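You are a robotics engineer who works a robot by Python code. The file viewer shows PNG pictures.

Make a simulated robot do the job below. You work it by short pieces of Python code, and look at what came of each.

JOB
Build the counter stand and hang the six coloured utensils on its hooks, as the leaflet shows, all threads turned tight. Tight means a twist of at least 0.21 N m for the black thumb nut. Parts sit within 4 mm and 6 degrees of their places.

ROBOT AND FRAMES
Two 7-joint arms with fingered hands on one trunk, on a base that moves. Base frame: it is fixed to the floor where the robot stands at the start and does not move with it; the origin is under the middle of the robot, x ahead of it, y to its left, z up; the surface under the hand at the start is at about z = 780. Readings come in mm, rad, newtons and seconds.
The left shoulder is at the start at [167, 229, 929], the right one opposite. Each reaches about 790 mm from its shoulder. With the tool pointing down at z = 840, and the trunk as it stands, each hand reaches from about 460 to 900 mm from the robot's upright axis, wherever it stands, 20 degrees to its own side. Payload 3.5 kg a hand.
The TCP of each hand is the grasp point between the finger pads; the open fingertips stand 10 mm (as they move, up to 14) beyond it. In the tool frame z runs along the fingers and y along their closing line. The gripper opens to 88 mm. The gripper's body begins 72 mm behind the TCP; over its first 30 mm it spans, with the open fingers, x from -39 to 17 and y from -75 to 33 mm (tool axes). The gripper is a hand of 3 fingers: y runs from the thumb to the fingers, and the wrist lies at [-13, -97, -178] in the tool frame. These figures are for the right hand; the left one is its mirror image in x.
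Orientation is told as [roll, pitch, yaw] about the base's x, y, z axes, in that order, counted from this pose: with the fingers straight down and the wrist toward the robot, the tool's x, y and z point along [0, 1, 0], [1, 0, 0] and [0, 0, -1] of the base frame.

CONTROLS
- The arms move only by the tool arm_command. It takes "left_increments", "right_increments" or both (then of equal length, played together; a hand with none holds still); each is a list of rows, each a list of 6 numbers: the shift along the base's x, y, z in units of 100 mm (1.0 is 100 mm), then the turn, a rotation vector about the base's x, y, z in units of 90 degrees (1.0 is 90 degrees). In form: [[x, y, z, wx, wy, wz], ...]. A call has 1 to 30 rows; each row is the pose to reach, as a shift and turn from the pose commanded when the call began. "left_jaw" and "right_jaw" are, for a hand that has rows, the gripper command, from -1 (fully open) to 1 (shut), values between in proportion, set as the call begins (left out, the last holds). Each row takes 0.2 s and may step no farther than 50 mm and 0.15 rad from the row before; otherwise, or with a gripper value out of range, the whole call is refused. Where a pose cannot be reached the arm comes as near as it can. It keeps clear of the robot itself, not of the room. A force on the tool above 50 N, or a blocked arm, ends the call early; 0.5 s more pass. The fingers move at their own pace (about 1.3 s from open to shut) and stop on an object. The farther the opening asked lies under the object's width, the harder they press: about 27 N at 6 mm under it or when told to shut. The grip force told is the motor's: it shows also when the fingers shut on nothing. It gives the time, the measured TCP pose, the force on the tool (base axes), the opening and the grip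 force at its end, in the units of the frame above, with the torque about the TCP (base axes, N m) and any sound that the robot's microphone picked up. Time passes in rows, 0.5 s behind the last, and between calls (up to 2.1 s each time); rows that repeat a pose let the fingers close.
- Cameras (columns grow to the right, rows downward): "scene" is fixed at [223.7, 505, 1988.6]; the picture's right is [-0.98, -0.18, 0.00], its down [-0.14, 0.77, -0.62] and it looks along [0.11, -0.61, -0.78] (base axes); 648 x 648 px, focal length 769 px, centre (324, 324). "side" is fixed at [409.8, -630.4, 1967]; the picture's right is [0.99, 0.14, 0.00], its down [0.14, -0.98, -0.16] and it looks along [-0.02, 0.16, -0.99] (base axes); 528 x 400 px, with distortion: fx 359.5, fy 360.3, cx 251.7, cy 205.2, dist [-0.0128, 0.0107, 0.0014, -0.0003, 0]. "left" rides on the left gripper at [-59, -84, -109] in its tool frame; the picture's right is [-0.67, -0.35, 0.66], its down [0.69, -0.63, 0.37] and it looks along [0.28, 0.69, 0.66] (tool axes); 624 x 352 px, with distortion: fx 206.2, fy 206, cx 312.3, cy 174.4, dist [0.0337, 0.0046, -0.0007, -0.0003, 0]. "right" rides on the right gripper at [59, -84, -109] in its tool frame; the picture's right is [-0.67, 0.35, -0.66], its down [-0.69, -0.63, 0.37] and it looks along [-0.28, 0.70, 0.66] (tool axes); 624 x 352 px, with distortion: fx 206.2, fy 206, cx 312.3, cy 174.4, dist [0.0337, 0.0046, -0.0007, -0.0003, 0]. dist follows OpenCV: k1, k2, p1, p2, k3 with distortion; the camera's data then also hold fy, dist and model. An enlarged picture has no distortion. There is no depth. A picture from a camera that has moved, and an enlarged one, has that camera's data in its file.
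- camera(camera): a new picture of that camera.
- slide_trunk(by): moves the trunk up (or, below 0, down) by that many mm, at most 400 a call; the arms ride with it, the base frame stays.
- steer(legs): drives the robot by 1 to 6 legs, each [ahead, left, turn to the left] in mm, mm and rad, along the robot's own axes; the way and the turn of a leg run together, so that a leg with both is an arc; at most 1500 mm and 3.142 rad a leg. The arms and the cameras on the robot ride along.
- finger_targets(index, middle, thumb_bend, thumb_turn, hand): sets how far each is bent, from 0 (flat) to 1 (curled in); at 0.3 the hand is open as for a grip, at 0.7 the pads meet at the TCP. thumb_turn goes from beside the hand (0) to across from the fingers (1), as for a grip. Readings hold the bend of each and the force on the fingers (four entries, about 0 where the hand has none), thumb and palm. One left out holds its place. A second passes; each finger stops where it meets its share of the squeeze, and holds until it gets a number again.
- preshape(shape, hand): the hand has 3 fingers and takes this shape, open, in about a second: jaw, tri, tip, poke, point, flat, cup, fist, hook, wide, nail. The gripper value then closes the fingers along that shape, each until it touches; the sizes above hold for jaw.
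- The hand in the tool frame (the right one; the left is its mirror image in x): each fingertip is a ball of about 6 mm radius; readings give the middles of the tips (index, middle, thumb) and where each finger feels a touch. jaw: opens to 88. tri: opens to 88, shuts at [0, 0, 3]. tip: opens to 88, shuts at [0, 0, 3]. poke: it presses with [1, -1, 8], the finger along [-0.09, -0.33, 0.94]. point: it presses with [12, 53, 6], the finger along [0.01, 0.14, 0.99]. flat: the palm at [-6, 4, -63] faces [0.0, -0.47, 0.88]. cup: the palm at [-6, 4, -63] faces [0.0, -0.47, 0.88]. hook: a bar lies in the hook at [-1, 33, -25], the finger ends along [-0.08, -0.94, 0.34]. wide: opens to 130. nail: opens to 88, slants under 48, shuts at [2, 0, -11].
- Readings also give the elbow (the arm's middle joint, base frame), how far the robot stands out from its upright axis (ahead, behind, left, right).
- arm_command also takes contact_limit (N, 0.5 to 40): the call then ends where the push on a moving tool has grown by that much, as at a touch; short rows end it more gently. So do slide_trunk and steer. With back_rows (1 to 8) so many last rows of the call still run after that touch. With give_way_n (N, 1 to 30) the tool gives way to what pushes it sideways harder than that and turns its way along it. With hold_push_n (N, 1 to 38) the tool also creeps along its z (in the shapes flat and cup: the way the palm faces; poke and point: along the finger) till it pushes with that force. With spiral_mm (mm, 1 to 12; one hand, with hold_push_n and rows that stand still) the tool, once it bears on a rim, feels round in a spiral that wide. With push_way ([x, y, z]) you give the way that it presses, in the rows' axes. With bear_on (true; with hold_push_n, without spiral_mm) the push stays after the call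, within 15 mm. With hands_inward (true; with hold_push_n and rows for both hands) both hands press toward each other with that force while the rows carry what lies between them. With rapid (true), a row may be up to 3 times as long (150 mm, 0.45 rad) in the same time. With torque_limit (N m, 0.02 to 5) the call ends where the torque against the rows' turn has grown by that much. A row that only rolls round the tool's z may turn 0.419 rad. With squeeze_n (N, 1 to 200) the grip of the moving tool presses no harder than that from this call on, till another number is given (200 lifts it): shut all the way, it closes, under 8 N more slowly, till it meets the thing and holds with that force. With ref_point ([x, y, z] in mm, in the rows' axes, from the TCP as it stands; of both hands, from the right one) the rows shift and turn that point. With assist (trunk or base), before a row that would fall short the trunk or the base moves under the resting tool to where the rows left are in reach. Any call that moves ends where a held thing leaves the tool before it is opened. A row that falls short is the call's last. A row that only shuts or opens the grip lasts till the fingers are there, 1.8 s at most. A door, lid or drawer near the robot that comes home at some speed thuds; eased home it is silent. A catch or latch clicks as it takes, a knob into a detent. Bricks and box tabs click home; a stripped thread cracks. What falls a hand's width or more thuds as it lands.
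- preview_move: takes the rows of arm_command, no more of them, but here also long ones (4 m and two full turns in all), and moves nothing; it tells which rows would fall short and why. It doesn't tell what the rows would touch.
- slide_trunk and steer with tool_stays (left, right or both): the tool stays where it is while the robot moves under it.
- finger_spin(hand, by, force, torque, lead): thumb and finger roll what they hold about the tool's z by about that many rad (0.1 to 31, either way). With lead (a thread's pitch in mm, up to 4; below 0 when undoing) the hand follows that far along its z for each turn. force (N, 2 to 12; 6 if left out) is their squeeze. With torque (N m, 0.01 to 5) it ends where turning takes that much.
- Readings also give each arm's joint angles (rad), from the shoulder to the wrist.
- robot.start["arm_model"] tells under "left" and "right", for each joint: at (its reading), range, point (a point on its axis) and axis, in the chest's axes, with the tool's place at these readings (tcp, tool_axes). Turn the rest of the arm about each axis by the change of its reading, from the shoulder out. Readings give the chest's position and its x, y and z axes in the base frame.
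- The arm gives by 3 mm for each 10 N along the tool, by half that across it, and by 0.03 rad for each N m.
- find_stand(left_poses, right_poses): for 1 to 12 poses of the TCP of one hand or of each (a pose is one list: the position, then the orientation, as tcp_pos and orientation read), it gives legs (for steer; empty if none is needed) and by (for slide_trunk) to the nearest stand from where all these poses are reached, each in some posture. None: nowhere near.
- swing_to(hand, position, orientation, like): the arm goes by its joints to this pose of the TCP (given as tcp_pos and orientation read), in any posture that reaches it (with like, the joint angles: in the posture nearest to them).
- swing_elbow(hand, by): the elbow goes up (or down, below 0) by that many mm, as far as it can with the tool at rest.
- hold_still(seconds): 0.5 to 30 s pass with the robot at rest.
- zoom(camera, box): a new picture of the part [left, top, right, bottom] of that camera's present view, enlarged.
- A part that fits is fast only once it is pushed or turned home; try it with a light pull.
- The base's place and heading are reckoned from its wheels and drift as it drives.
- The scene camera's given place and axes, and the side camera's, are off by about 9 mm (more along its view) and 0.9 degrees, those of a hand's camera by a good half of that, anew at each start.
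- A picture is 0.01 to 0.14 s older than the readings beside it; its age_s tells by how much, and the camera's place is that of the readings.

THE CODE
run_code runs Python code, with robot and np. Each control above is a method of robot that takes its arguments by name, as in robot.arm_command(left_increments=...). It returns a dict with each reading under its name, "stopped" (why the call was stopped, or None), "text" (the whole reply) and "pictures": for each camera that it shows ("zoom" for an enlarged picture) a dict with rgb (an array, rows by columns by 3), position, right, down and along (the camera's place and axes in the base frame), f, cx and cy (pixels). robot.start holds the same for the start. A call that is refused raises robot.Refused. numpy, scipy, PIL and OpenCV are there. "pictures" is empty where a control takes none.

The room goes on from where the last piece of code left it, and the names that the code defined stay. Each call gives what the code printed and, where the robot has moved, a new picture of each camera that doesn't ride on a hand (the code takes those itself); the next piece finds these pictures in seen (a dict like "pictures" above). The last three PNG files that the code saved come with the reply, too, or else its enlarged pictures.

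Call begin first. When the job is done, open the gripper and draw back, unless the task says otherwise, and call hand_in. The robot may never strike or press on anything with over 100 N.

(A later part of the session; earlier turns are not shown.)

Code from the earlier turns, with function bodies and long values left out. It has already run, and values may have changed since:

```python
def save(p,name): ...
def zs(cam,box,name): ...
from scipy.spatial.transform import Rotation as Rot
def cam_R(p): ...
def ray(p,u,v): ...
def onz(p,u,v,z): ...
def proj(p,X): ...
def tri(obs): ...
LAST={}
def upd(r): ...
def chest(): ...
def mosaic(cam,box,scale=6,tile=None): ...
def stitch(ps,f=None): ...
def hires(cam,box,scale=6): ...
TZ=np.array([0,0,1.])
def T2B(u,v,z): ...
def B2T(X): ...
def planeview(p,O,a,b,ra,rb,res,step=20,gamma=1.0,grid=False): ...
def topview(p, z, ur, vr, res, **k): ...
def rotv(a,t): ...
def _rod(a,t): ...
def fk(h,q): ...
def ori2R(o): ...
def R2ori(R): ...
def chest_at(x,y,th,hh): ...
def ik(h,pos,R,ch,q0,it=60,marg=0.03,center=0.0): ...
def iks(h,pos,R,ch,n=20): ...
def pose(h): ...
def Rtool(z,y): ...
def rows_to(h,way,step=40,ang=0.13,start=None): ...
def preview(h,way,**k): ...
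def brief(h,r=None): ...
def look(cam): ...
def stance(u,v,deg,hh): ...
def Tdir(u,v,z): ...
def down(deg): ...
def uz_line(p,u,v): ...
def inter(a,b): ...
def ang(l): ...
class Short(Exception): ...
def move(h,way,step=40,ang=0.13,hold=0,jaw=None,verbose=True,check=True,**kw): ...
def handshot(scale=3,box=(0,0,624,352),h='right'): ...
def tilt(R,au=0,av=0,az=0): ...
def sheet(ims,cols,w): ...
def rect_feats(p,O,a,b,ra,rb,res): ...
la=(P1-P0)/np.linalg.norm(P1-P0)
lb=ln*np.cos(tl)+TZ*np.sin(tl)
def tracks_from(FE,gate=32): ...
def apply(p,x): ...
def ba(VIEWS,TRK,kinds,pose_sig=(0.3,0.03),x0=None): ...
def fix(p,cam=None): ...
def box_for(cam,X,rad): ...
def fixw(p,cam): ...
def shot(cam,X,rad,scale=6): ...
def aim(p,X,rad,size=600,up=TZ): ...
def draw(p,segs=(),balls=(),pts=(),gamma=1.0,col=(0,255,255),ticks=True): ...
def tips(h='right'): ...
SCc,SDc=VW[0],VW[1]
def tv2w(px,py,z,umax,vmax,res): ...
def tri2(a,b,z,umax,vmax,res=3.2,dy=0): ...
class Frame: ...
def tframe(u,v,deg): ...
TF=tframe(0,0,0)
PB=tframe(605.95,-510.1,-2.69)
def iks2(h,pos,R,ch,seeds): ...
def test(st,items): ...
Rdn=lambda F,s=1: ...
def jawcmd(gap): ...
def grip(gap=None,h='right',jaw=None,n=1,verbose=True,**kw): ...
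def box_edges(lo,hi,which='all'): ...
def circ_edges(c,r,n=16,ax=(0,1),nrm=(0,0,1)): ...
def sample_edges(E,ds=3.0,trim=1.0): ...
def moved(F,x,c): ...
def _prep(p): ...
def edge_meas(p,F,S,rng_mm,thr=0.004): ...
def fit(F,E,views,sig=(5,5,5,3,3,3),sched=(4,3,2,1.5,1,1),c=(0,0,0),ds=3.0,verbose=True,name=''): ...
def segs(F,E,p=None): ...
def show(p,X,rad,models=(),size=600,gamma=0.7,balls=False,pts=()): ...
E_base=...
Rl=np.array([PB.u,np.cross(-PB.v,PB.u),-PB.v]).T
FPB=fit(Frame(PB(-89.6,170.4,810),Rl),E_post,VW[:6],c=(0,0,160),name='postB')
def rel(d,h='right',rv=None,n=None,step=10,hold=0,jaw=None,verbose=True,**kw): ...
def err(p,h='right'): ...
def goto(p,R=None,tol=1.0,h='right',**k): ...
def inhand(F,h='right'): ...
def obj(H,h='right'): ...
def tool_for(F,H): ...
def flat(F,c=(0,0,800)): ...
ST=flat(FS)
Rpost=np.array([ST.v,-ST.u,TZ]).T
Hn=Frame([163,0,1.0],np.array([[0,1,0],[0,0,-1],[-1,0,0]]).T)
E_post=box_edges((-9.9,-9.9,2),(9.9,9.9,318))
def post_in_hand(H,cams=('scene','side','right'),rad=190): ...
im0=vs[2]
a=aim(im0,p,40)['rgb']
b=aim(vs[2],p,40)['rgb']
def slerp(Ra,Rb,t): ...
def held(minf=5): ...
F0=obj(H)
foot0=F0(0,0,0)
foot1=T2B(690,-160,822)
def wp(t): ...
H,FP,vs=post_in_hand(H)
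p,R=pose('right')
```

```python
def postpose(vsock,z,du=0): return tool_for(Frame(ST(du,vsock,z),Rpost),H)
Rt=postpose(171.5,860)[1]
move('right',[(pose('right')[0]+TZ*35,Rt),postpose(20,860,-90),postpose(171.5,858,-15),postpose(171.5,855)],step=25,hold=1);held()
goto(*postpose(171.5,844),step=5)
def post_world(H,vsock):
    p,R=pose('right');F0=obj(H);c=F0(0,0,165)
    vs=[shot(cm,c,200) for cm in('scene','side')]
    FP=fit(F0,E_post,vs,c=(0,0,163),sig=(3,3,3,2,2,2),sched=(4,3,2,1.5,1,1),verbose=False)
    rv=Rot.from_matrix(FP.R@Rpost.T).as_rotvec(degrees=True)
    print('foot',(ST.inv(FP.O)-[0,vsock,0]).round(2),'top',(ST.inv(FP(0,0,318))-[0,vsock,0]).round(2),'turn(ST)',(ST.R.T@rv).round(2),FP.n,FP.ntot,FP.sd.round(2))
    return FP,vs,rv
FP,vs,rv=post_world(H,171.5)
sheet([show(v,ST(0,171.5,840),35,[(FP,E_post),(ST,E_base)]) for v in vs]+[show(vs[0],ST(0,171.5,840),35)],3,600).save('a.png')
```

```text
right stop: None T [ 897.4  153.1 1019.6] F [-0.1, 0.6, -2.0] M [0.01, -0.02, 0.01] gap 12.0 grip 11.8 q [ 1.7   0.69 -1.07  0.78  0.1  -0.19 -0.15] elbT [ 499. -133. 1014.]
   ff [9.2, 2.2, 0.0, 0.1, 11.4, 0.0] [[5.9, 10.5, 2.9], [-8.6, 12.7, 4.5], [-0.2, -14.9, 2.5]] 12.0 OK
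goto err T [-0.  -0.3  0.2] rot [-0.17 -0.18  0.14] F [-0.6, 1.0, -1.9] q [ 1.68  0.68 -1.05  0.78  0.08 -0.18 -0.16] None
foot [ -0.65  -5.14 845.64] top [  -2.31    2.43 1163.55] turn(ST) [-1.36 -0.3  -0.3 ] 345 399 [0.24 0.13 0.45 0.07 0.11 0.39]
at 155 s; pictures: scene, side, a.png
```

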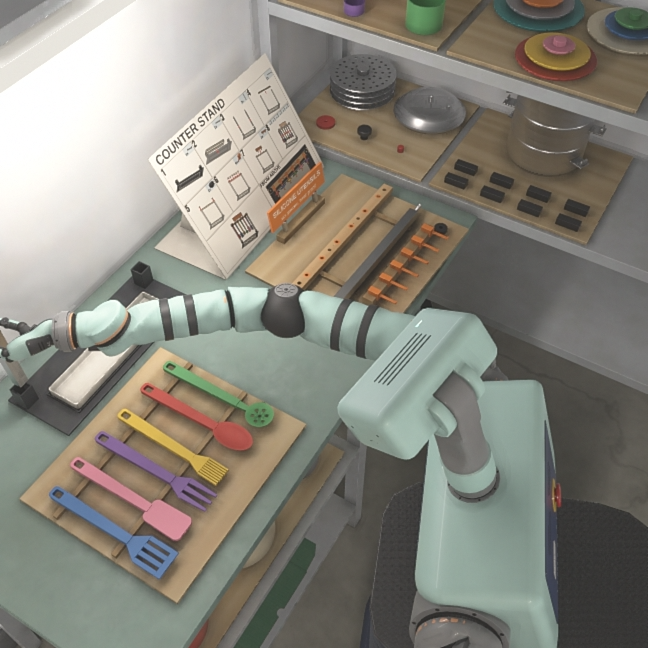

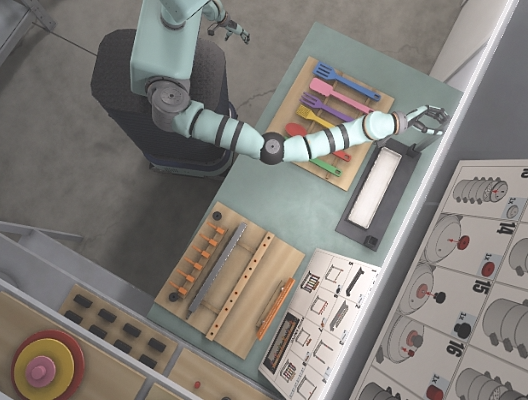

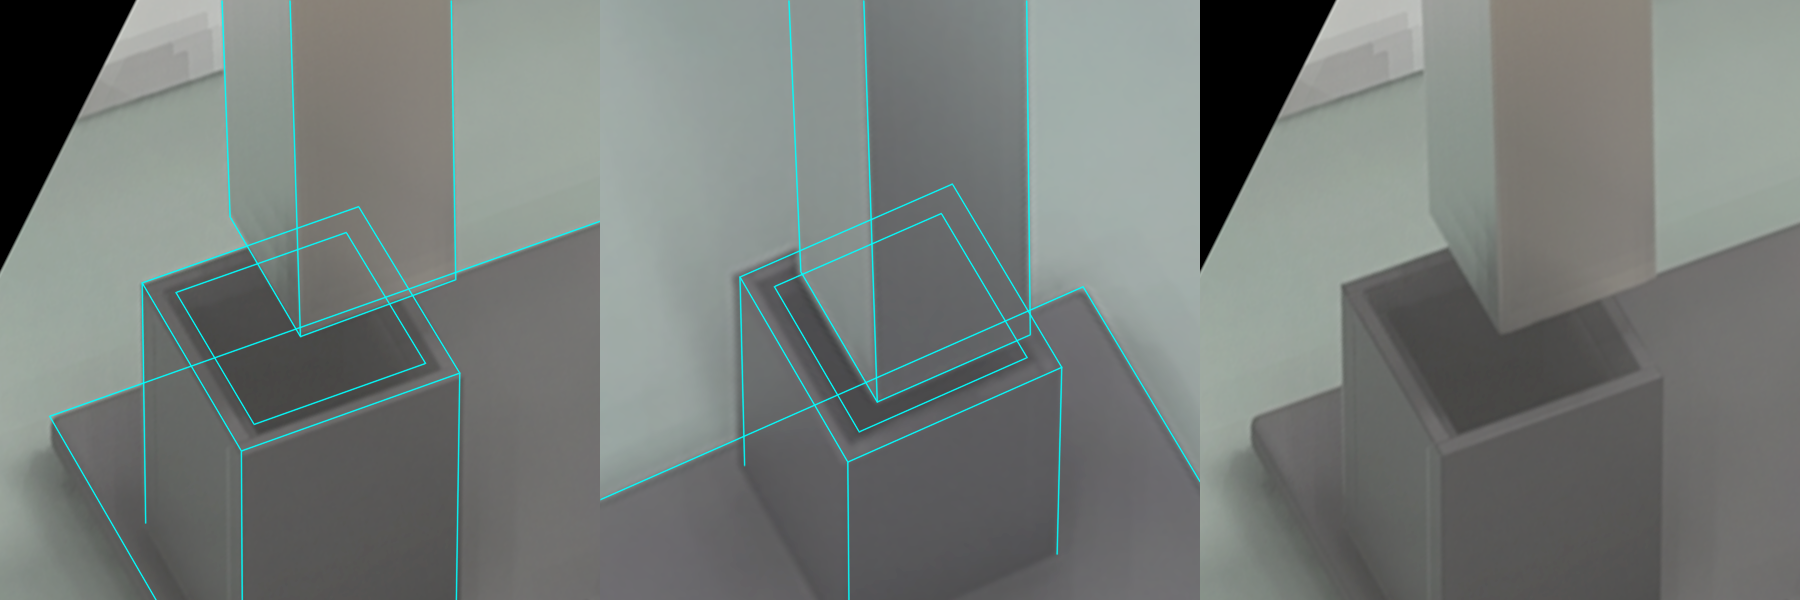

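```python
def post_correct(FP,rv,vsock,z):
    d=ST(0,vsock,z)-FP.O;p,R=pose('right')
    dR=Rot.from_rotvec(-rv,degrees=True).as_matrix()
    dp=FP.O+d+dR@(p-FP.O)-p
    rel(dp,rv=-rv,n=3,hold=2)
post_correct(FP,rv,171.5,840);H=None
p,R=pose('right');H=inhand(Frame(ST(0,171.5,840),Rpost))
FP,vs,rv=post_world(H,171.5);held()
sheet([show(v,ST(0,171.5,840),35,[(FP,E_post),(ST,E_base)]) for v in vs]+[show(vs[0],ST(0,171.5,840),35)],3,600).save('a.png')
```

```text
right stop: None T [ 899.   155.  1003.7] F [-0.1, 0.6, -2.2] M [0.03, 0.04, -0.01] gap 12.0 grip 12.4 q [ 1.66  0.66 -1.    0.76  0.04 -0.15 -0.16] elbT [ 500. -131. 1002.]
foot [ -1.01  -0.44 839.23] top [   0.48   -0.02 1157.22] turn(ST) [-0.08  0.27  0.25] 330 388 [0.24 0.13 0.48 0.07 0.11 0.39]
   ff [9.2, 2.2, 0.0, 0.1, 11.4, 0.0] [[5.9, 10.5, 2.9], [-8.6, 12.7, 4.5], [-0.5, -15.8, 2.5]] 12.0 OK
at 156 s; pictures: scene, side, a.png
```

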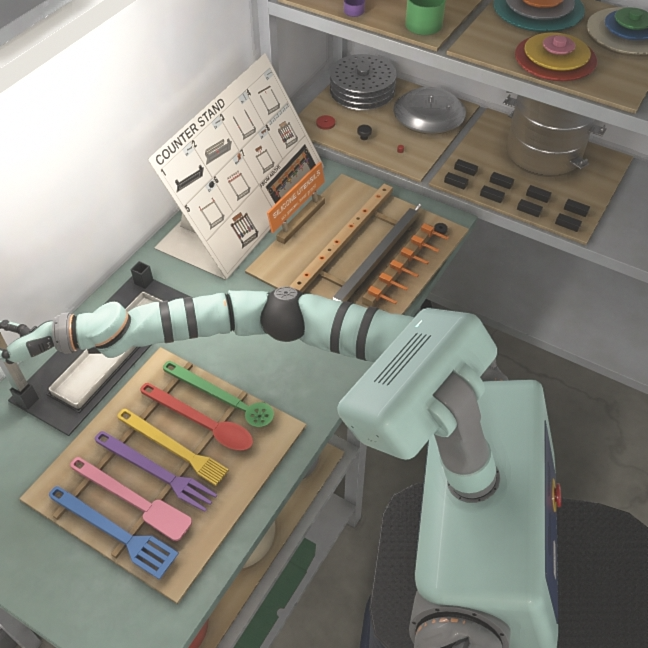

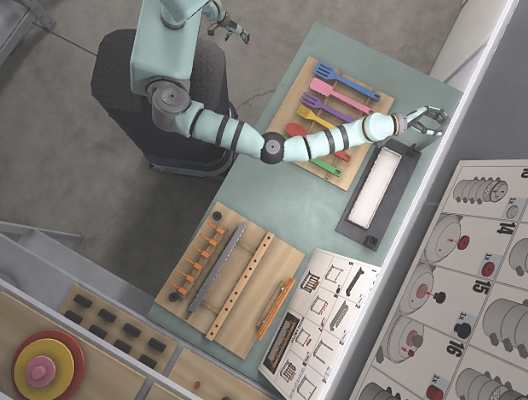

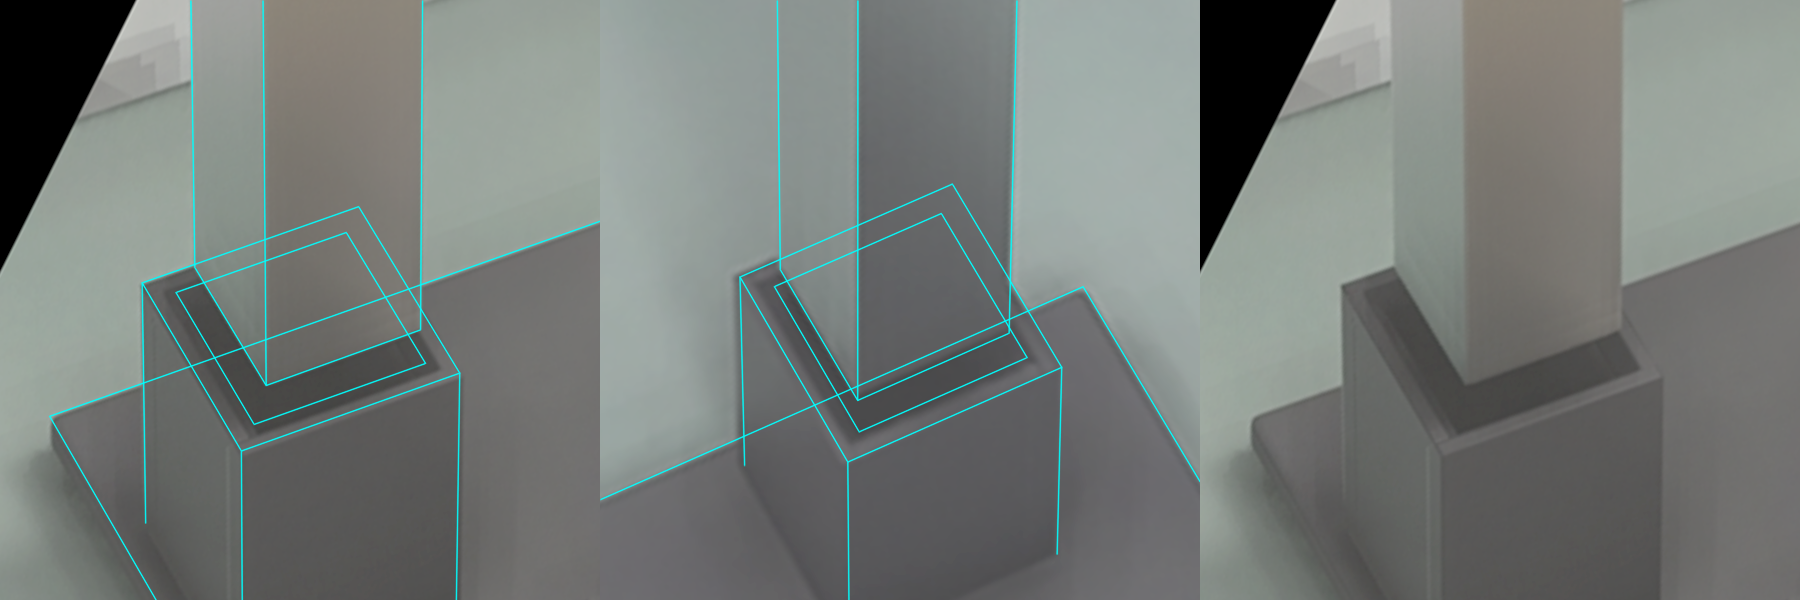

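```python
H=inhand(FP)
rel(ST.u*0.6+ST.v*0.4,hold=1,verbose=False)
rel(-TZ*52,step=2.5,contact_limit=4);held()
print(ST.inv(obj(H).O),LAST.get('heard'))
FP,vs,rv=post_world(H,171.5)
sheet([show(v,ST(0,171.5,840),45,[(FP,E_post)]) for v in vs],2,600).save('a.png')
```

```text
right stop: stopped in row 21 (right hand): the force on the tool changed by as much as was asked; the commanded pose now lies on the row's line, as far along as the tool got T [899.4 155.6 954.2] F [-1.0, -0.2, 0.3] M [0.01, 0.0, -0.02] gap 11.7 grip 11.6 q [ 1.54  0.56 -0.77  0.69 -0.16 -0.07 -0.24] elbT [ 491. -120.  960.]
   ff [9.0, 2.8, 0.0, 0.0, 11.7, 0.0] [[5.9, 10.5, 2.9], [-9.4, 13.1, 3.6], [-1.4, -16.1, 3.3]] 11.7 CHECK
[ -0.29 171.74 789.73] thud
foot [ -0.48   0.18 787.76] top [   1.13    1.03 1105.75] turn(ST) [-0.15  0.29 -0.2 ] 373 446 [0.14 0.09 0.92 0.06 0.1  0.4 ]
at 162 s; pictures: scene, side, a.png
```

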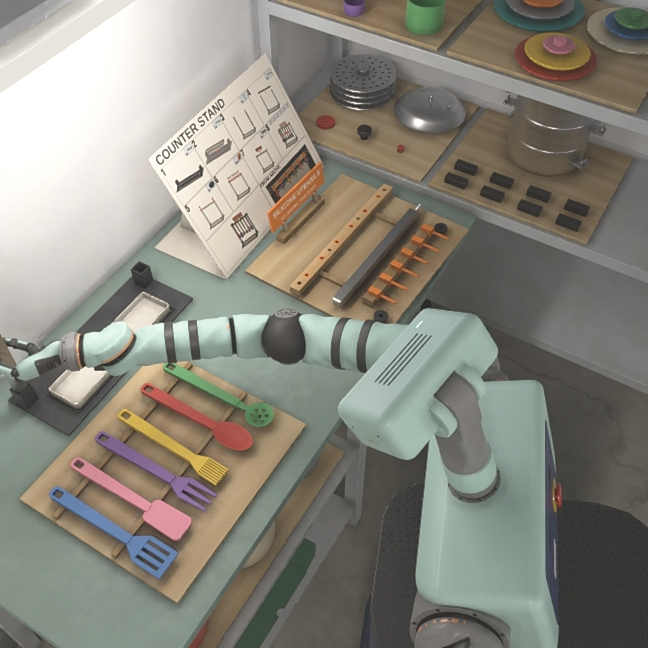

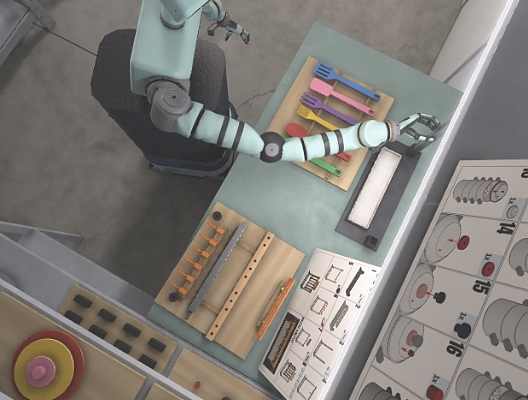

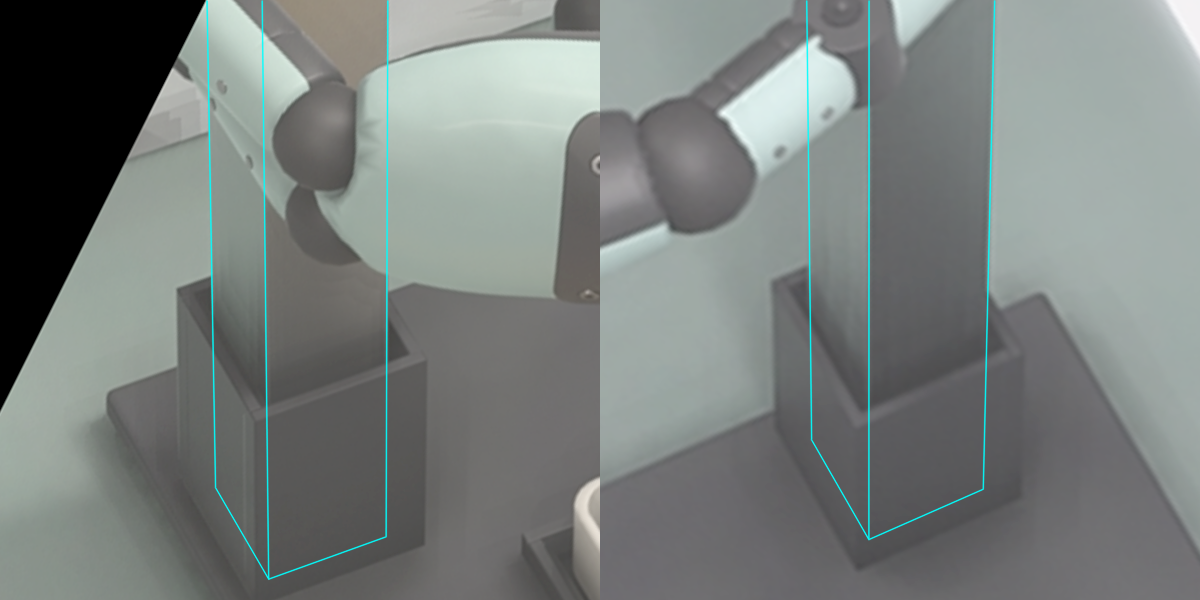

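```python
def upd(r):
    LAST.pop('heard',None)
    for k,v in r.items():
        if k not in('pictures','text'): LAST[k]=v
    if r.get('heard'): print('*** HEARD',r['heard'])
    return r
grip(44,n=4)
rel(-ST.u*70,step=15)
move('right',[(T2B(720,-100,1000),None)])
move('right',[(T2B(600,-350,1000),Rdn(PB))],hold=1)
vs=[shot(c,ST(0,171,930),190) for c in('scene','side')]
FPL=fit(Frame(ST(0,171.5,790),Rpost),E_post,vs,c=(0,0,20),sig=(1,1,.1,2,2,2),name='left post');print(ST.inv(FPL(0,0,0)),ST.inv(FPL(0,0,318)))
sheet([show(v,ST(0,171.5,900),150,[(FPL,E_post)]) for v in vs],2,600).save('a.png')
```

```text
gap 43.5 grip 0.1 tips [[5.3, 28.0, 2.9], [-8.1, 28.0, 3.1], [0.5, -29.5, 2.7]] ff [0.0, 0.0, 0.0, 0.0, 0.1, 0.1] F [-0.3, -0.6, 0.5] None
right stop: None T [828.6 155.9 953.5] F [-0.5, 0.0, 0.6] M [0.02, 0.03, -0.02] gap 43.5 grip 0.0 q [ 1.36  0.7  -0.76  1.25 -0.02 -0.46 -0.17] elbT [ 487. -183.  926.]
right stop: None T [ 721.8 -101.9  999.5] F [0.3, -0.2, 0.3] M [-0.02, -0.02, 0.0] gap 43.5 grip 0.0 q [ 0.53  1.52 -0.17  2.05  0.08 -0.39  0.11] elbT [ 366. -430.  997.]
right stop: None T [ 600.1 -350.1 1000.6] F [0.0, 0.6, -0.3] M [-0.01, 0.02, 0.03] gap 43.8 grip 0.1 q [-0.21  1.54  1.06  1.84  1.97 -1.92  1.17] elbT [ 284. -470. 1030.]
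left post fit x [ 0.06  0.44 -0.   -0.09  0.01 -0.12] sd [0.15 0.13 0.1  0.06 0.08 0.37] inliers 395 / 453 [156, 297]
[ -0.41 171.56 790.  ] [  -0.89  171.63 1108.  ]
at 172 s; pictures: scene, side, a.png
```

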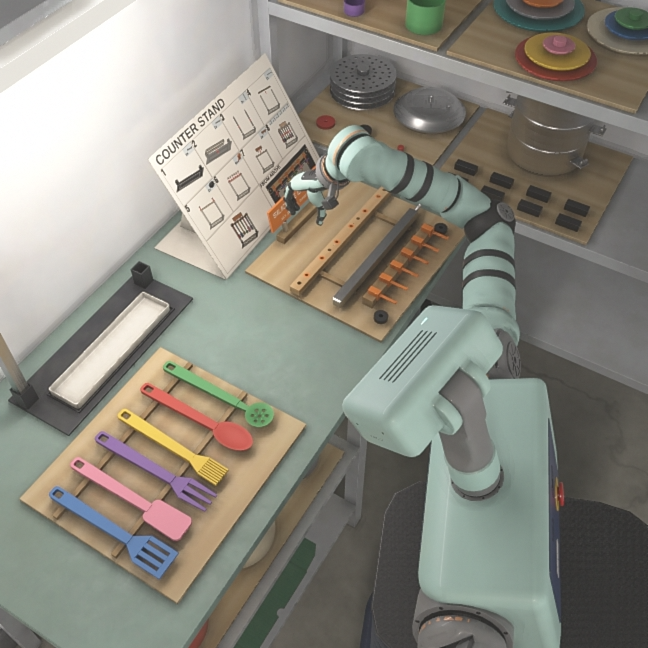

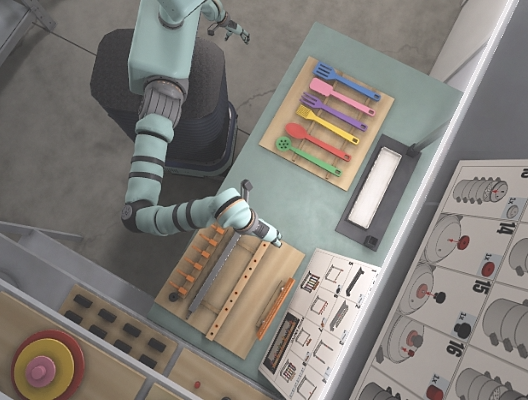

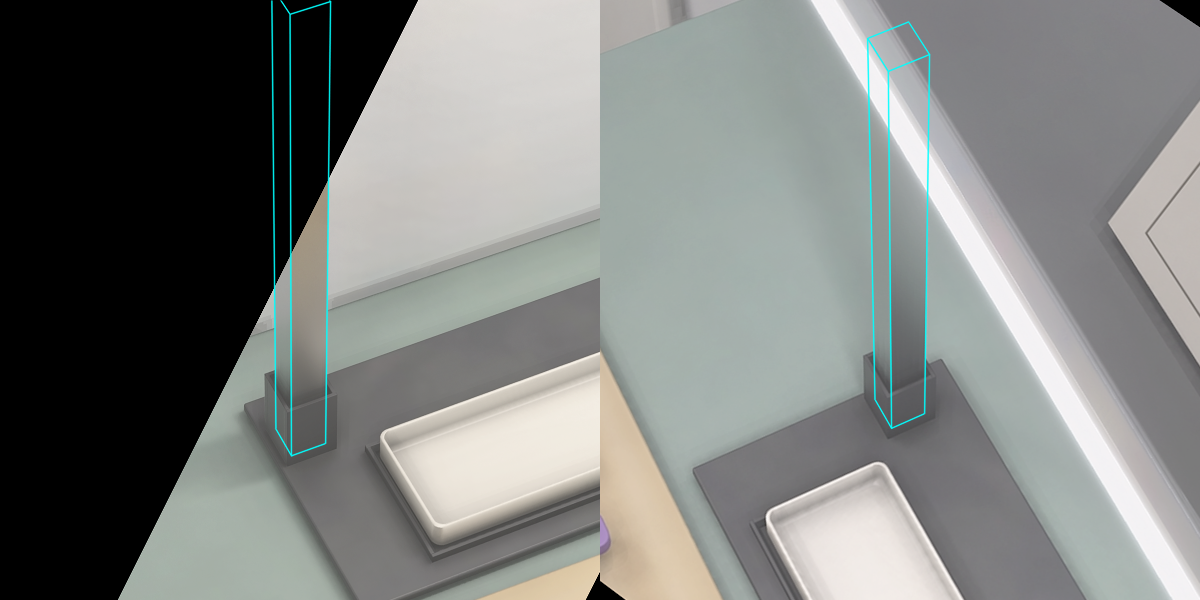

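```python
move('right',[(T2B(560,-150,1000),Rdn(PB))],hold=1)
c=PB(110,0,835)
vs=[shot('scene',c,140),shot('side',c,140)]
sheet([show(vs[0],c,120,size=800),show(SCc,c,120,size=800),show(vs[1],c,120,size=800),show(SDc,c,120,size=800)],2,800).save('a.png')
```

```text
right stop: None T [ 558.5 -149.2 1000.7] F [0.3, -0.1, 0.4] M [-0.04, -0.01, -0.01] gap 43.8 grip 0.1 q [-0.3   1.99  1.04  2.15  2.04 -1.77  1.81] elbT [ 339. -411. 1138.]
at 174 s; pictures: scene, side, a.png
```

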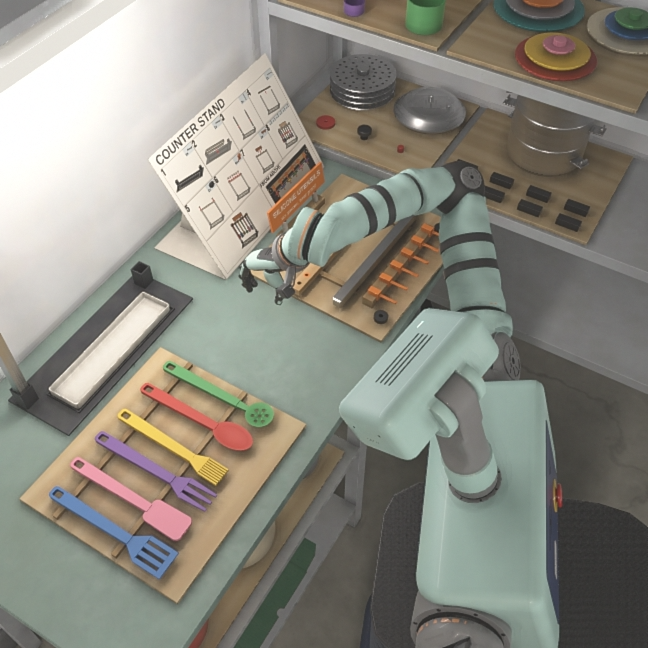

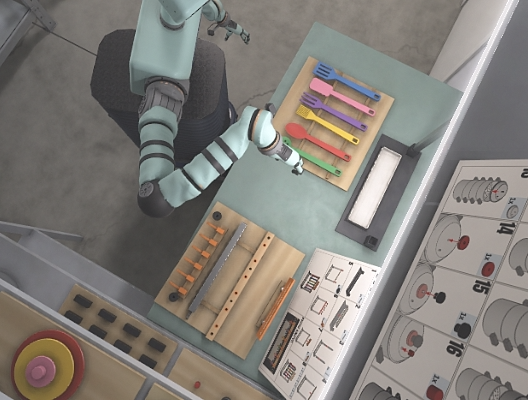

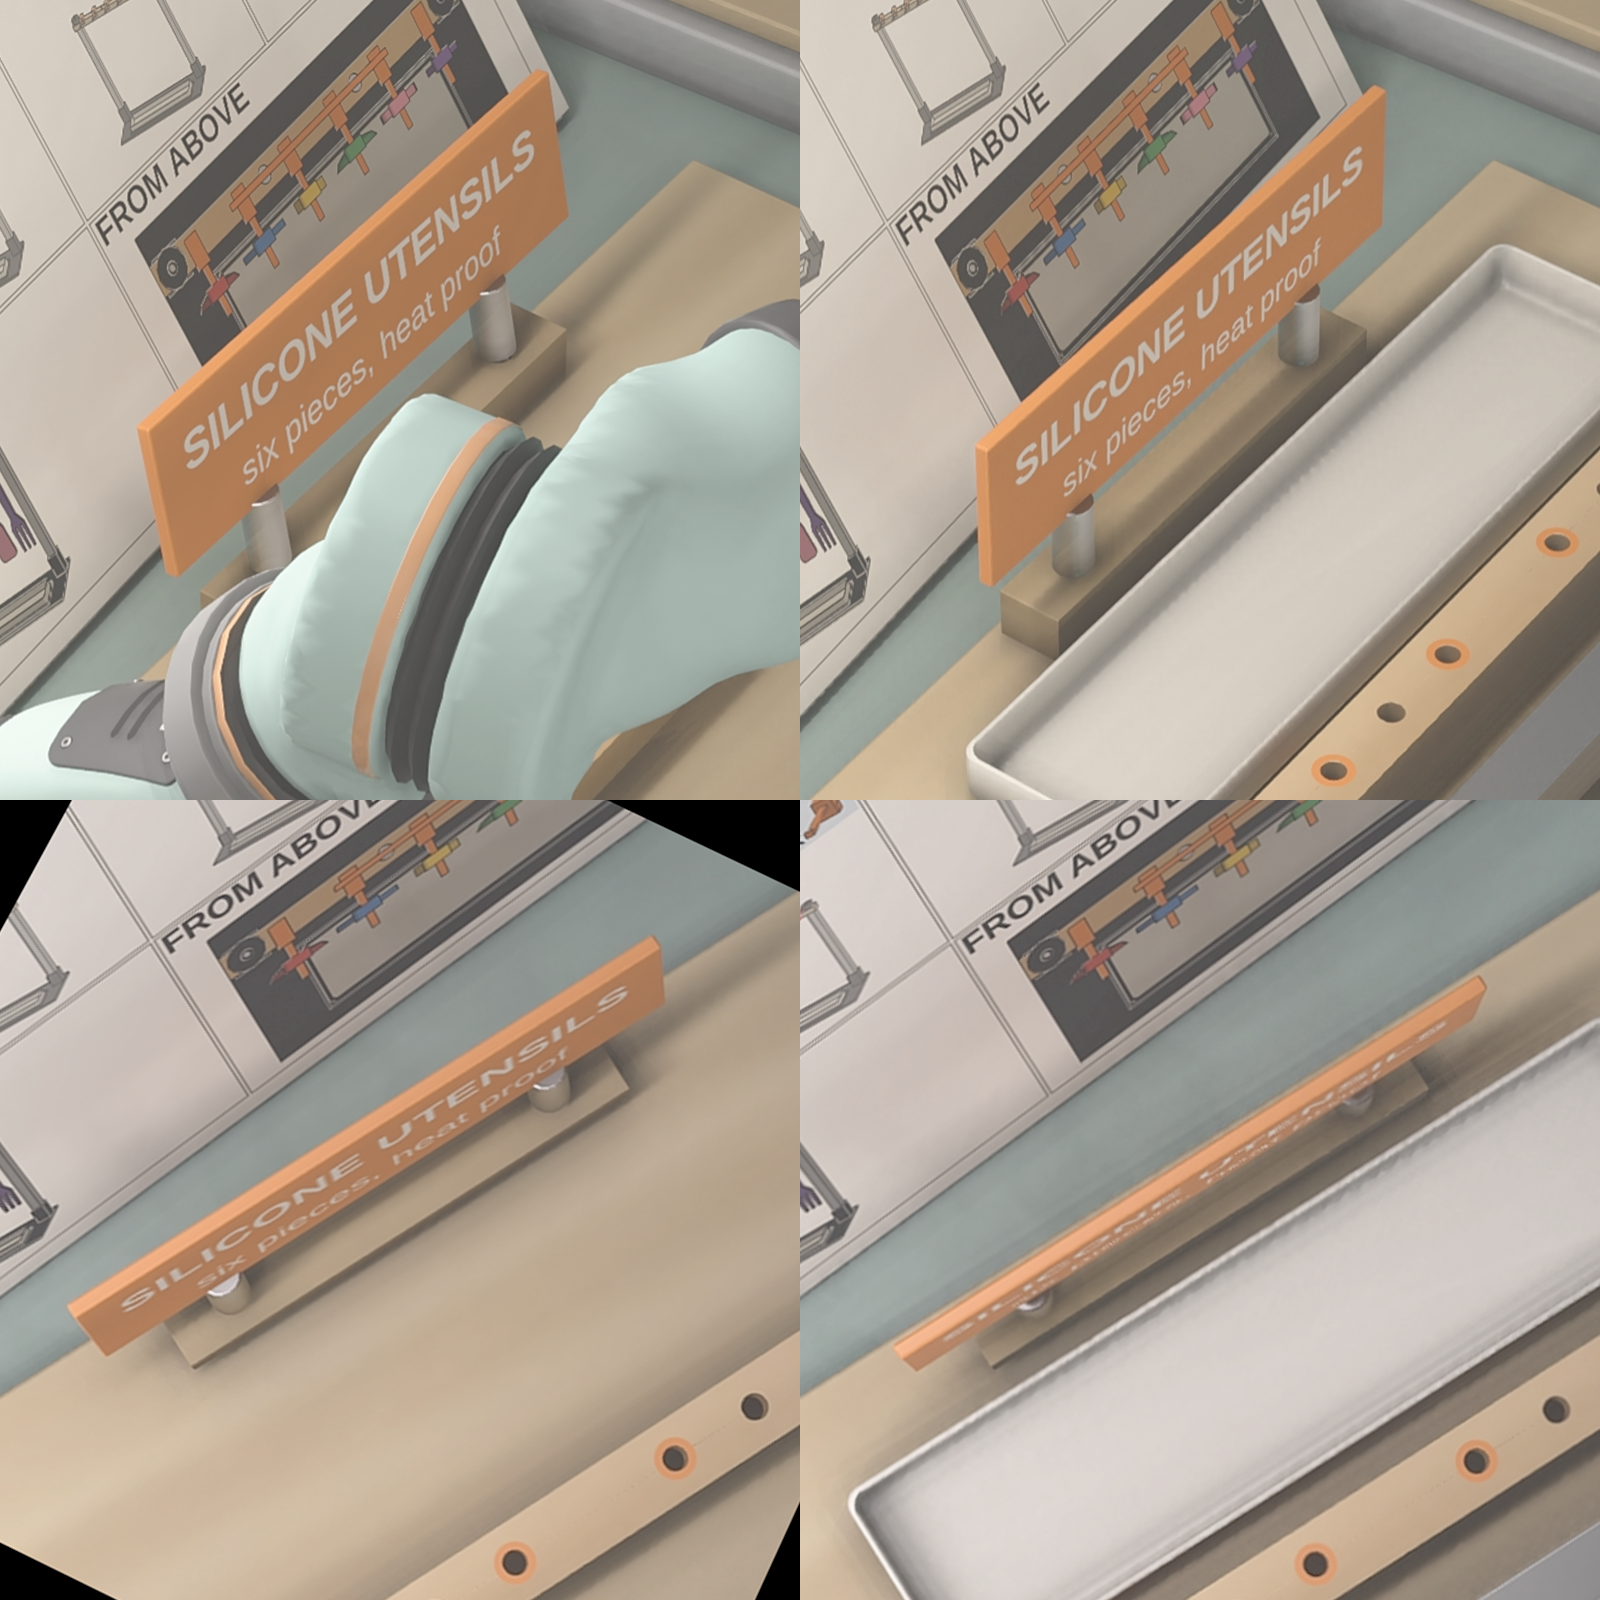

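```python
LF=Frame(T2B(767,-282,783),np.array([la,lb,np.cross(la,lb)]).T)
OBS={'table':(TF,(392,-760,700),(975,340,782)),'wall':(TF,(972,-900,700),(1100,600,1700)),'lamp':(TF,(760,-900,1432),(980,500,1700)),'rack':(TF,(-400,-1200,0),(1000,-745,1800)),
 'board':(PB,(-203,-189,780),(129,189,800)),'bar':(PB,(-12,-190,790),(12,190,816)),'postB':(PB,(-100,-177,790),(-79,172,820)),'hooks':(PB,(-196,-130,790),(-128,130,825)),'nut1':(PB,(-197,131,790),(-167,161,807)),'nut2':(PB,(-176,-159,790),(-146,-129,807)),
 'sign':(PB,(103,-102,790),(134,102,886)),'leaflet':(LF,(0,0,-120),(430,315,3)),'utensils':(TF,(430,-75,780),(770,305,812)),
 'base':(ST,(-115,-190,780),(35,190,809)),'sockR':(ST,(-14,-186,780),(14,-157,835)),'postL':(ST,(-14,157,780),(14,186,1138))}
def hand_pts(gap=None):
    g=(LAST['right_finger_gap'] if gap is None else gap)/2+6;g=max(g,6)
    P=[(5,g,3,6),(-9,g,3,6),(0,-g,2,6.5),(5,min(g+14,55),-7,7),(-9,min(g+14,55),-7,7),(-14,min(g+24,56),-30,7),(8,min(g+16,50),-30,7),(0,-(11+g*0.65),-16,7),(0,-29,-45,10),(5,-26,-65,14),(-5,25,-68,13),(-16,25,-68,10),(-8,-5,-85,22),(-10,-35,-100,25),(-13,-60,-128,42),(-13,-97,-178,62),(59,-84,-109,22),(35,-85,-130,16)]
    return np.array(P,float)
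def box_pts(lo,hi,ds=12):
    ax=[np.linspace(a,b,max(2,int((b-a)/ds)+1)) for a,b in zip(lo,hi)];return np.array(np.meshgrid(*ax)).reshape(3,-1).T
P_post=np.r_[box_pts((-10,-10,0),(10,10,318)),[[0,0,346]]]
def clearance(way,H=None,P=None,skip=(),gap=None,n=4,start=None,quiet=False):
    pc,Rc=start or pose('right');hp=hand_pts(gap);pts=hp[:,:3];rad=hp[:,3];lab=['hand%d'%i for i in range(len(hp))]
    if H is not None: Q=H.O+P@H.R.T;pts=np.r_[pts,Q];rad=np.r_[rad,np.zeros(len(Q))];lab+=['held']*len(Q)
    best={}
    for wi,(p,R) in enumerate(way):
        p=pc if p is None else p;R=Rc if R is None else R
        m=int(max(np.linalg.norm(p-pc)/5,np.degrees(Rot.from_matrix(R@Rc.T).magnitude())/1.5))+2
        for t in np.linspace(0,1,m):
            X=pc+(p-pc)*t+pts@slerp(Rc,R,t).T
            for k,(F,lo,hi) in OBS.items():
                if k in skip: continue
                L=F.inv(X);q=np.maximum(np.array(lo)-L,L-np.array(hi));d=np.linalg.norm(np.maximum(q,0),axis=1)+np.minimum(q.max(1),0)-rad;i=d.argmin()
                if k not in best or d[i]<best[k][0]: best[k]=(round(float(d[i]),1),lab[i],round(wi+t,2))
        pc,Rc=p,R
    s=sorted(best.items(),key=lambda kv:kv[1][0])
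    if not quiet: print('clearance',s[:n])
    return s[0][1][0]
FPB=fit(FPB,E_post,[shot('side',FPB(0,0,160),190),SCc],c=(0,0,160),name='postB')
FPB=Frame(FPB(0,0,163)+163*PB.v,Rl);print(PB.inv(FPB(0,0,163)))
pg,Rg=tool_for(FPB,Hn)
way=[(pg+TZ*100,Rg),(pg+TZ*30,Rg)];clearance(way+[(pg,Rg)],skip=('postB',),gap=31)
move('right',way,jaw=jawcmd(31));goto(pg+TZ*25,Rg)
rel(-TZ*25-err(pg+TZ*25)*0.5,step=5,contact_limit=2.5);print(FPB.inv(pose('right')[0]))
grip(jaw=1,n=8,squeeze_n=12)
rel(TZ*28,step=5,hold=2);del OBS['postB']
H,FP,vs=post_in_hand(Hn)
sheet([show(v,FP(0,0,163),190 if i<2 else 80,[(FP,E_post)],balls=True) for i,v in enumerate(vs)],3,600).save('a.png')
```

```text
postB fit x [-0.6   1.65 -0.07  0.67  0.33 -0.43] sd [0.08 0.18 0.26 0.09 0.03 0.38] inliers 559 / 683 [333, 350]
[-90.13   7.47 810.89]
clearance [('board', (2.9, 'hand0', np.float64(3.0))), ('hooks', (6.2, 'hand7', np.float64(3.0))), ('table', (20.9, 'hand0', np.float64(3.0))), ('bar', (34.6, 'hand5', np.float64(3.0)))]
right stop: None T [ 517.6 -499.2  841.1] F [-0.3, 0.9, 0.5] M [0.02, -0.03, 0.0] gap 31.1 grip 0.0 q [-0.08  0.83  1.22  1.86  1.72 -2.05  0.56] elbT [ 206. -435.  840.]
goto err T [0.5 0.5 0.1] rot [ 0.03 -0.08  0.08] F [-0.2, 0.4, 0.2] q [-0.08  0.83  1.21  1.86  1.7  -2.05  0.56] None
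right stop: None T [ 516.8 -497.8  812.7] F [0.4, -0.2, 0.0] M [0.0, 0.02, 0.01] gap 31.1 grip 0.1 q [-0.05  0.76  1.19  1.86  1.64 -2.    0.49] elbT [ 197. -423.  823.]
[  0.54   1.81 162.41]
gap 15.9 grip 12.2 tips [[5.0, 11.7, 4.2], [-9.9, 12.7, 3.5], [-0.3, -15.4, 2.6]] ff [5.7, 4.8, 0.1, 0.0, 10.9, 0.0] F [0.5, 0.5, 0.2] None
right stop: None T [ 516.4 -498.1  839. ] F [-0.2, -0.1, -2.1] M [0.0, 0.0, 0.02] gap 15.8 grip 12.0 q [-0.09  0.84  1.22  1.86  1.72 -2.04  0.56] elbT [ 203. -438.  845.]
in hand: centre [-1.46 -1.08  1.94] turn [-0.41 -0.65  0.96] 773 / 870 [[5.0, 11.7, 4.2], [-10.5, 12.1, 3.1], [-0.3, -15.4, 2.6]] [5.9, 4.3, 0.0, 0.0, 10.5, 0.1] 15.8
at 184 s; pictures: scene, side, a.png
```

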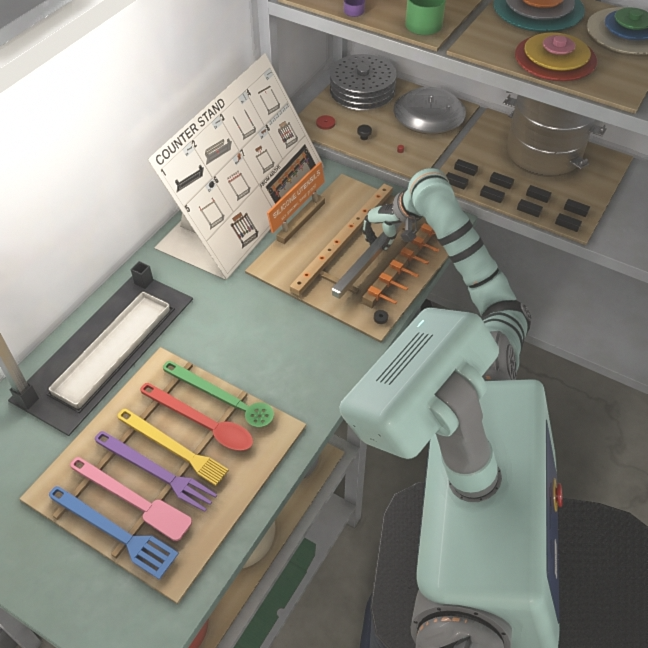

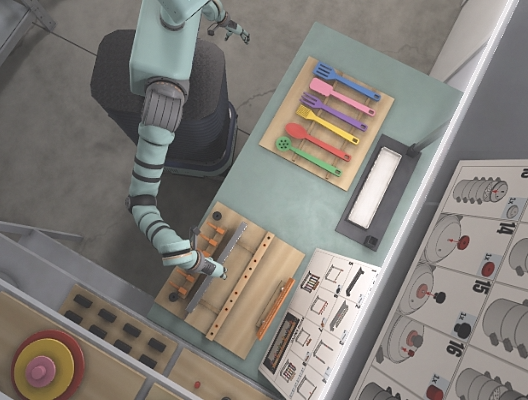

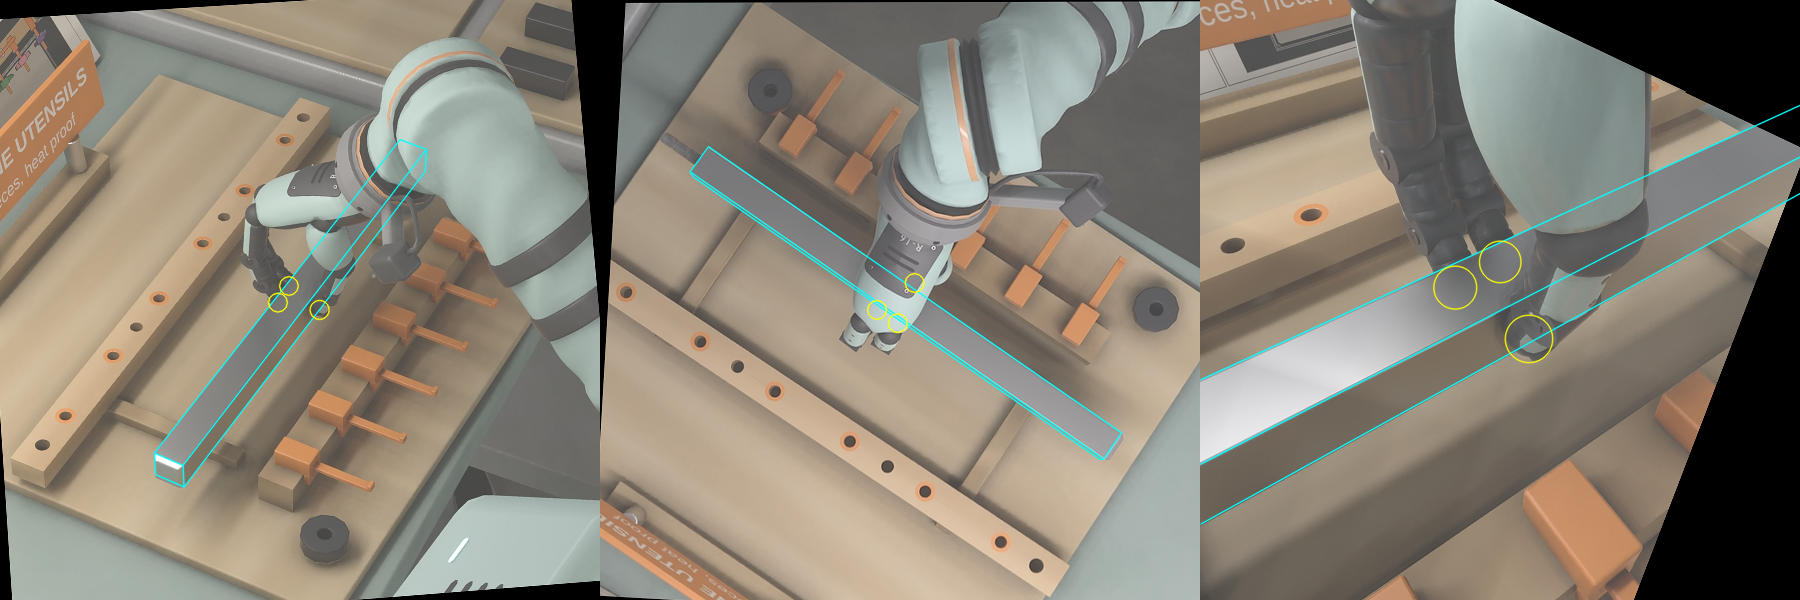

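```python
upd(robot.swing_elbow(hand='right',by=220));brief('right');held()
F0=obj(H);footA=T2B(600,-135,845)
Ra=F0.R
def wp(t,foot): return tool_for(Frame(foot,slerp(Ra,Rpost,t)),H)
footB=T2B(640,-165,835)
w0=[wp(0,F0.O+TZ*10),wp(0,footA)]
w1=[wp(t,footA) for t in(0.1,0.2,0.33)];w2=[wp(t,footA+(footB-footA)*(t-0.33)/0.67) for t in(0.5,0.67,0.83,1)]
w3=[postpose(-140,858,-170),postpose(-171.5,858,-20),postpose(-171.5,853)]
c=clearance(w0+w1+w2+w3,H,P_post)
assert c>8
for w in(w0,w1,w2):
    move('right',w,ang=0.09,step=20,hold=1)
    if not held(): break
```

```text
right stop: None T [ 516.4 -498.1  838.6] F [0.4, -0.7, -2.4] M [-0.01, -0.01, 0.04] gap 15.5 grip 12.4 q [-1.08  1.21  1.13  1.82  1.82 -0.91  0.36] elbT [ 136. -490. 1060.]
   ff [5.7, 5.4, 0.0, 0.1, 11.0, 0.0] [[5.0, 11.7, 4.2], [-9.1, 12.4, 3.1], [-0.3, -15.4, 2.6]] 15.5 OK
clearance [('sockR', (18.0, 'held', np.float64(12.0))), ('hooks', (20.4, 'hand2', np.float64(0.0))), ('bar', (21.3, 'held', np.float64(2.0))), ('board', (25.1, 'held', np.float64(0.0)))]
right stop: None T [ 592.  -297.3  849.2] F [-0.5, 0.1, -1.8] M [-0.02, 0.01, 0.0] gap 14.9 grip 12.3 q [-0.8   1.62  0.98  2.09  1.47 -1.16  1.3 ] elbT [ 263. -476. 1071.]
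   ff [5.2, 5.3, 0.1, 0.1, 10.7, 0.1] [[5.0, 11.7, 4.2], [-9.1, 12.4, 3.1], [-0.3, -15.4, 2.6]] 14.9 OK
right stop: None T [ 640.  -271.9  918. ] F [0.5, -0.6, -2.3] M [-0.03, -0.03, 0.01] gap 14.9 grip 12.3 q [-0.7   1.65  0.98  2.18  1.02 -1.06  1.01] elbT [ 272. -467. 1072.]
   ff [5.5, 5.0, 0.0, 0.0, 11.1, 0.0] [[5.0, 11.7, 4.2], [-9.1, 12.4, 3.1], [1.2, -16.8, 1.2]] 14.9 OK
right stop: None T [ 637.2 -164.   997.9] F [0.1, -0.8, -1.2] M [-0.01, 0.03, 0.01] gap 14.8 grip 11.9 q [-0.58  1.59  0.81  2.28 -0.18 -0.35  0.4 ] elbT [ 267. -477. 1048.]
   ff [5.4, 6.0, 0.1, 0.0, 11.6, 0.1] [[5.0, 11.7, 4.2], [-9.1, 12.4, 3.1], [0.3, -15.7, 1.9]] 14.8 OK
at 195 s; pictures: scene, side
```

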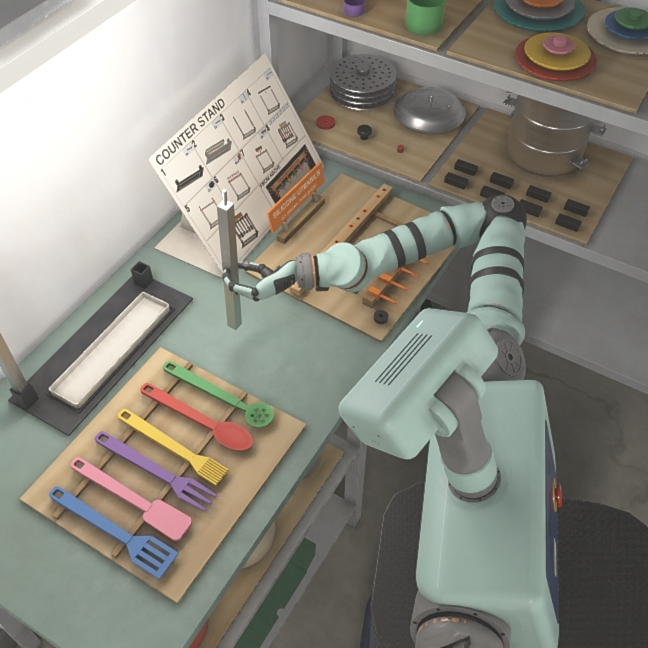

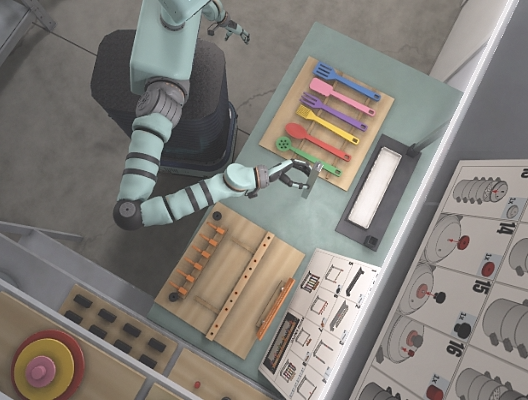

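```python
H,FP,vs=post_in_hand(H,cams=('scene','side'))
w3=[postpose(-140,858,-170),postpose(-171.5,858,-20),postpose(-171.5,853)]
c=clearance(w3+[postpose(-171.5,790)],H,P_post,skip=('sockR','base','table'))
assert c>8
move('right',w3,step=25,hold=1);held()
goto(*postpose(-171.5,845),step=5)
FP,vs,rv=post_world(H,-171.5)
sheet([show(v,ST(0,-171.5,840),35,[(FP,E_post),(ST,E_base)]) for v in vs]+[show(vs[0],ST(0,-171.5,920),200)],3,600).save('a.png')
```

```text
in hand: centre [-1.98 -2.05  4.76] turn [ 0.02 -3.38  1.42] 549 / 590 [[5.0, 11.7, 4.2], [-9.1, 12.4, 3.1], [0.3, -15.7, 1.9]] [5.4, 6.0, 0.1, 0.0, 11.6, 0.1] 14.8
clearance [('leaflet', (17.2, 'hand16', np.float64(4.0))), ('wall', (55.0, 'held', np.float64(3.0))), ('utensils', (84.1, 'held', np.float64(0.0))), ('sign', (93.1, 'hand15', np.float64(4.0)))]
right stop: None T [ 903.  -188.8 1015.9] F [-0.9, 0.3, -1.8] M [-0.01, 0.01, 0.0] gap 15.2 grip 11.9 q [ 1.25  1.36 -0.7   1.03 -0.7   0.46  0.38] elbT [ 446. -350. 1013.]
   ff [5.8, 4.9, 0.1, 0.0, 10.7, 0.0] [[3.3, 11.9, 3.2], [-8.0, 12.1, 2.6], [0.3, -15.7, 1.9]] 15.2 OK
goto err T [-0.5 -0.6 -0.8] rot [-0.2   0.49 -0.07] F [-0.5, -0.3, -1.6] q [ 1.24  1.36 -0.72  1.05 -0.7   0.44  0.39] None
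foot [ -5.35  -1.01 847.14] top [   2.82    1.53 1165.02] turn(ST) [-0.46  1.47  0.05] 523 624 [0.08 0.08 0.29 0.05 0.04 0.36]
at 201 s; pictures: scene, side, a.png
```

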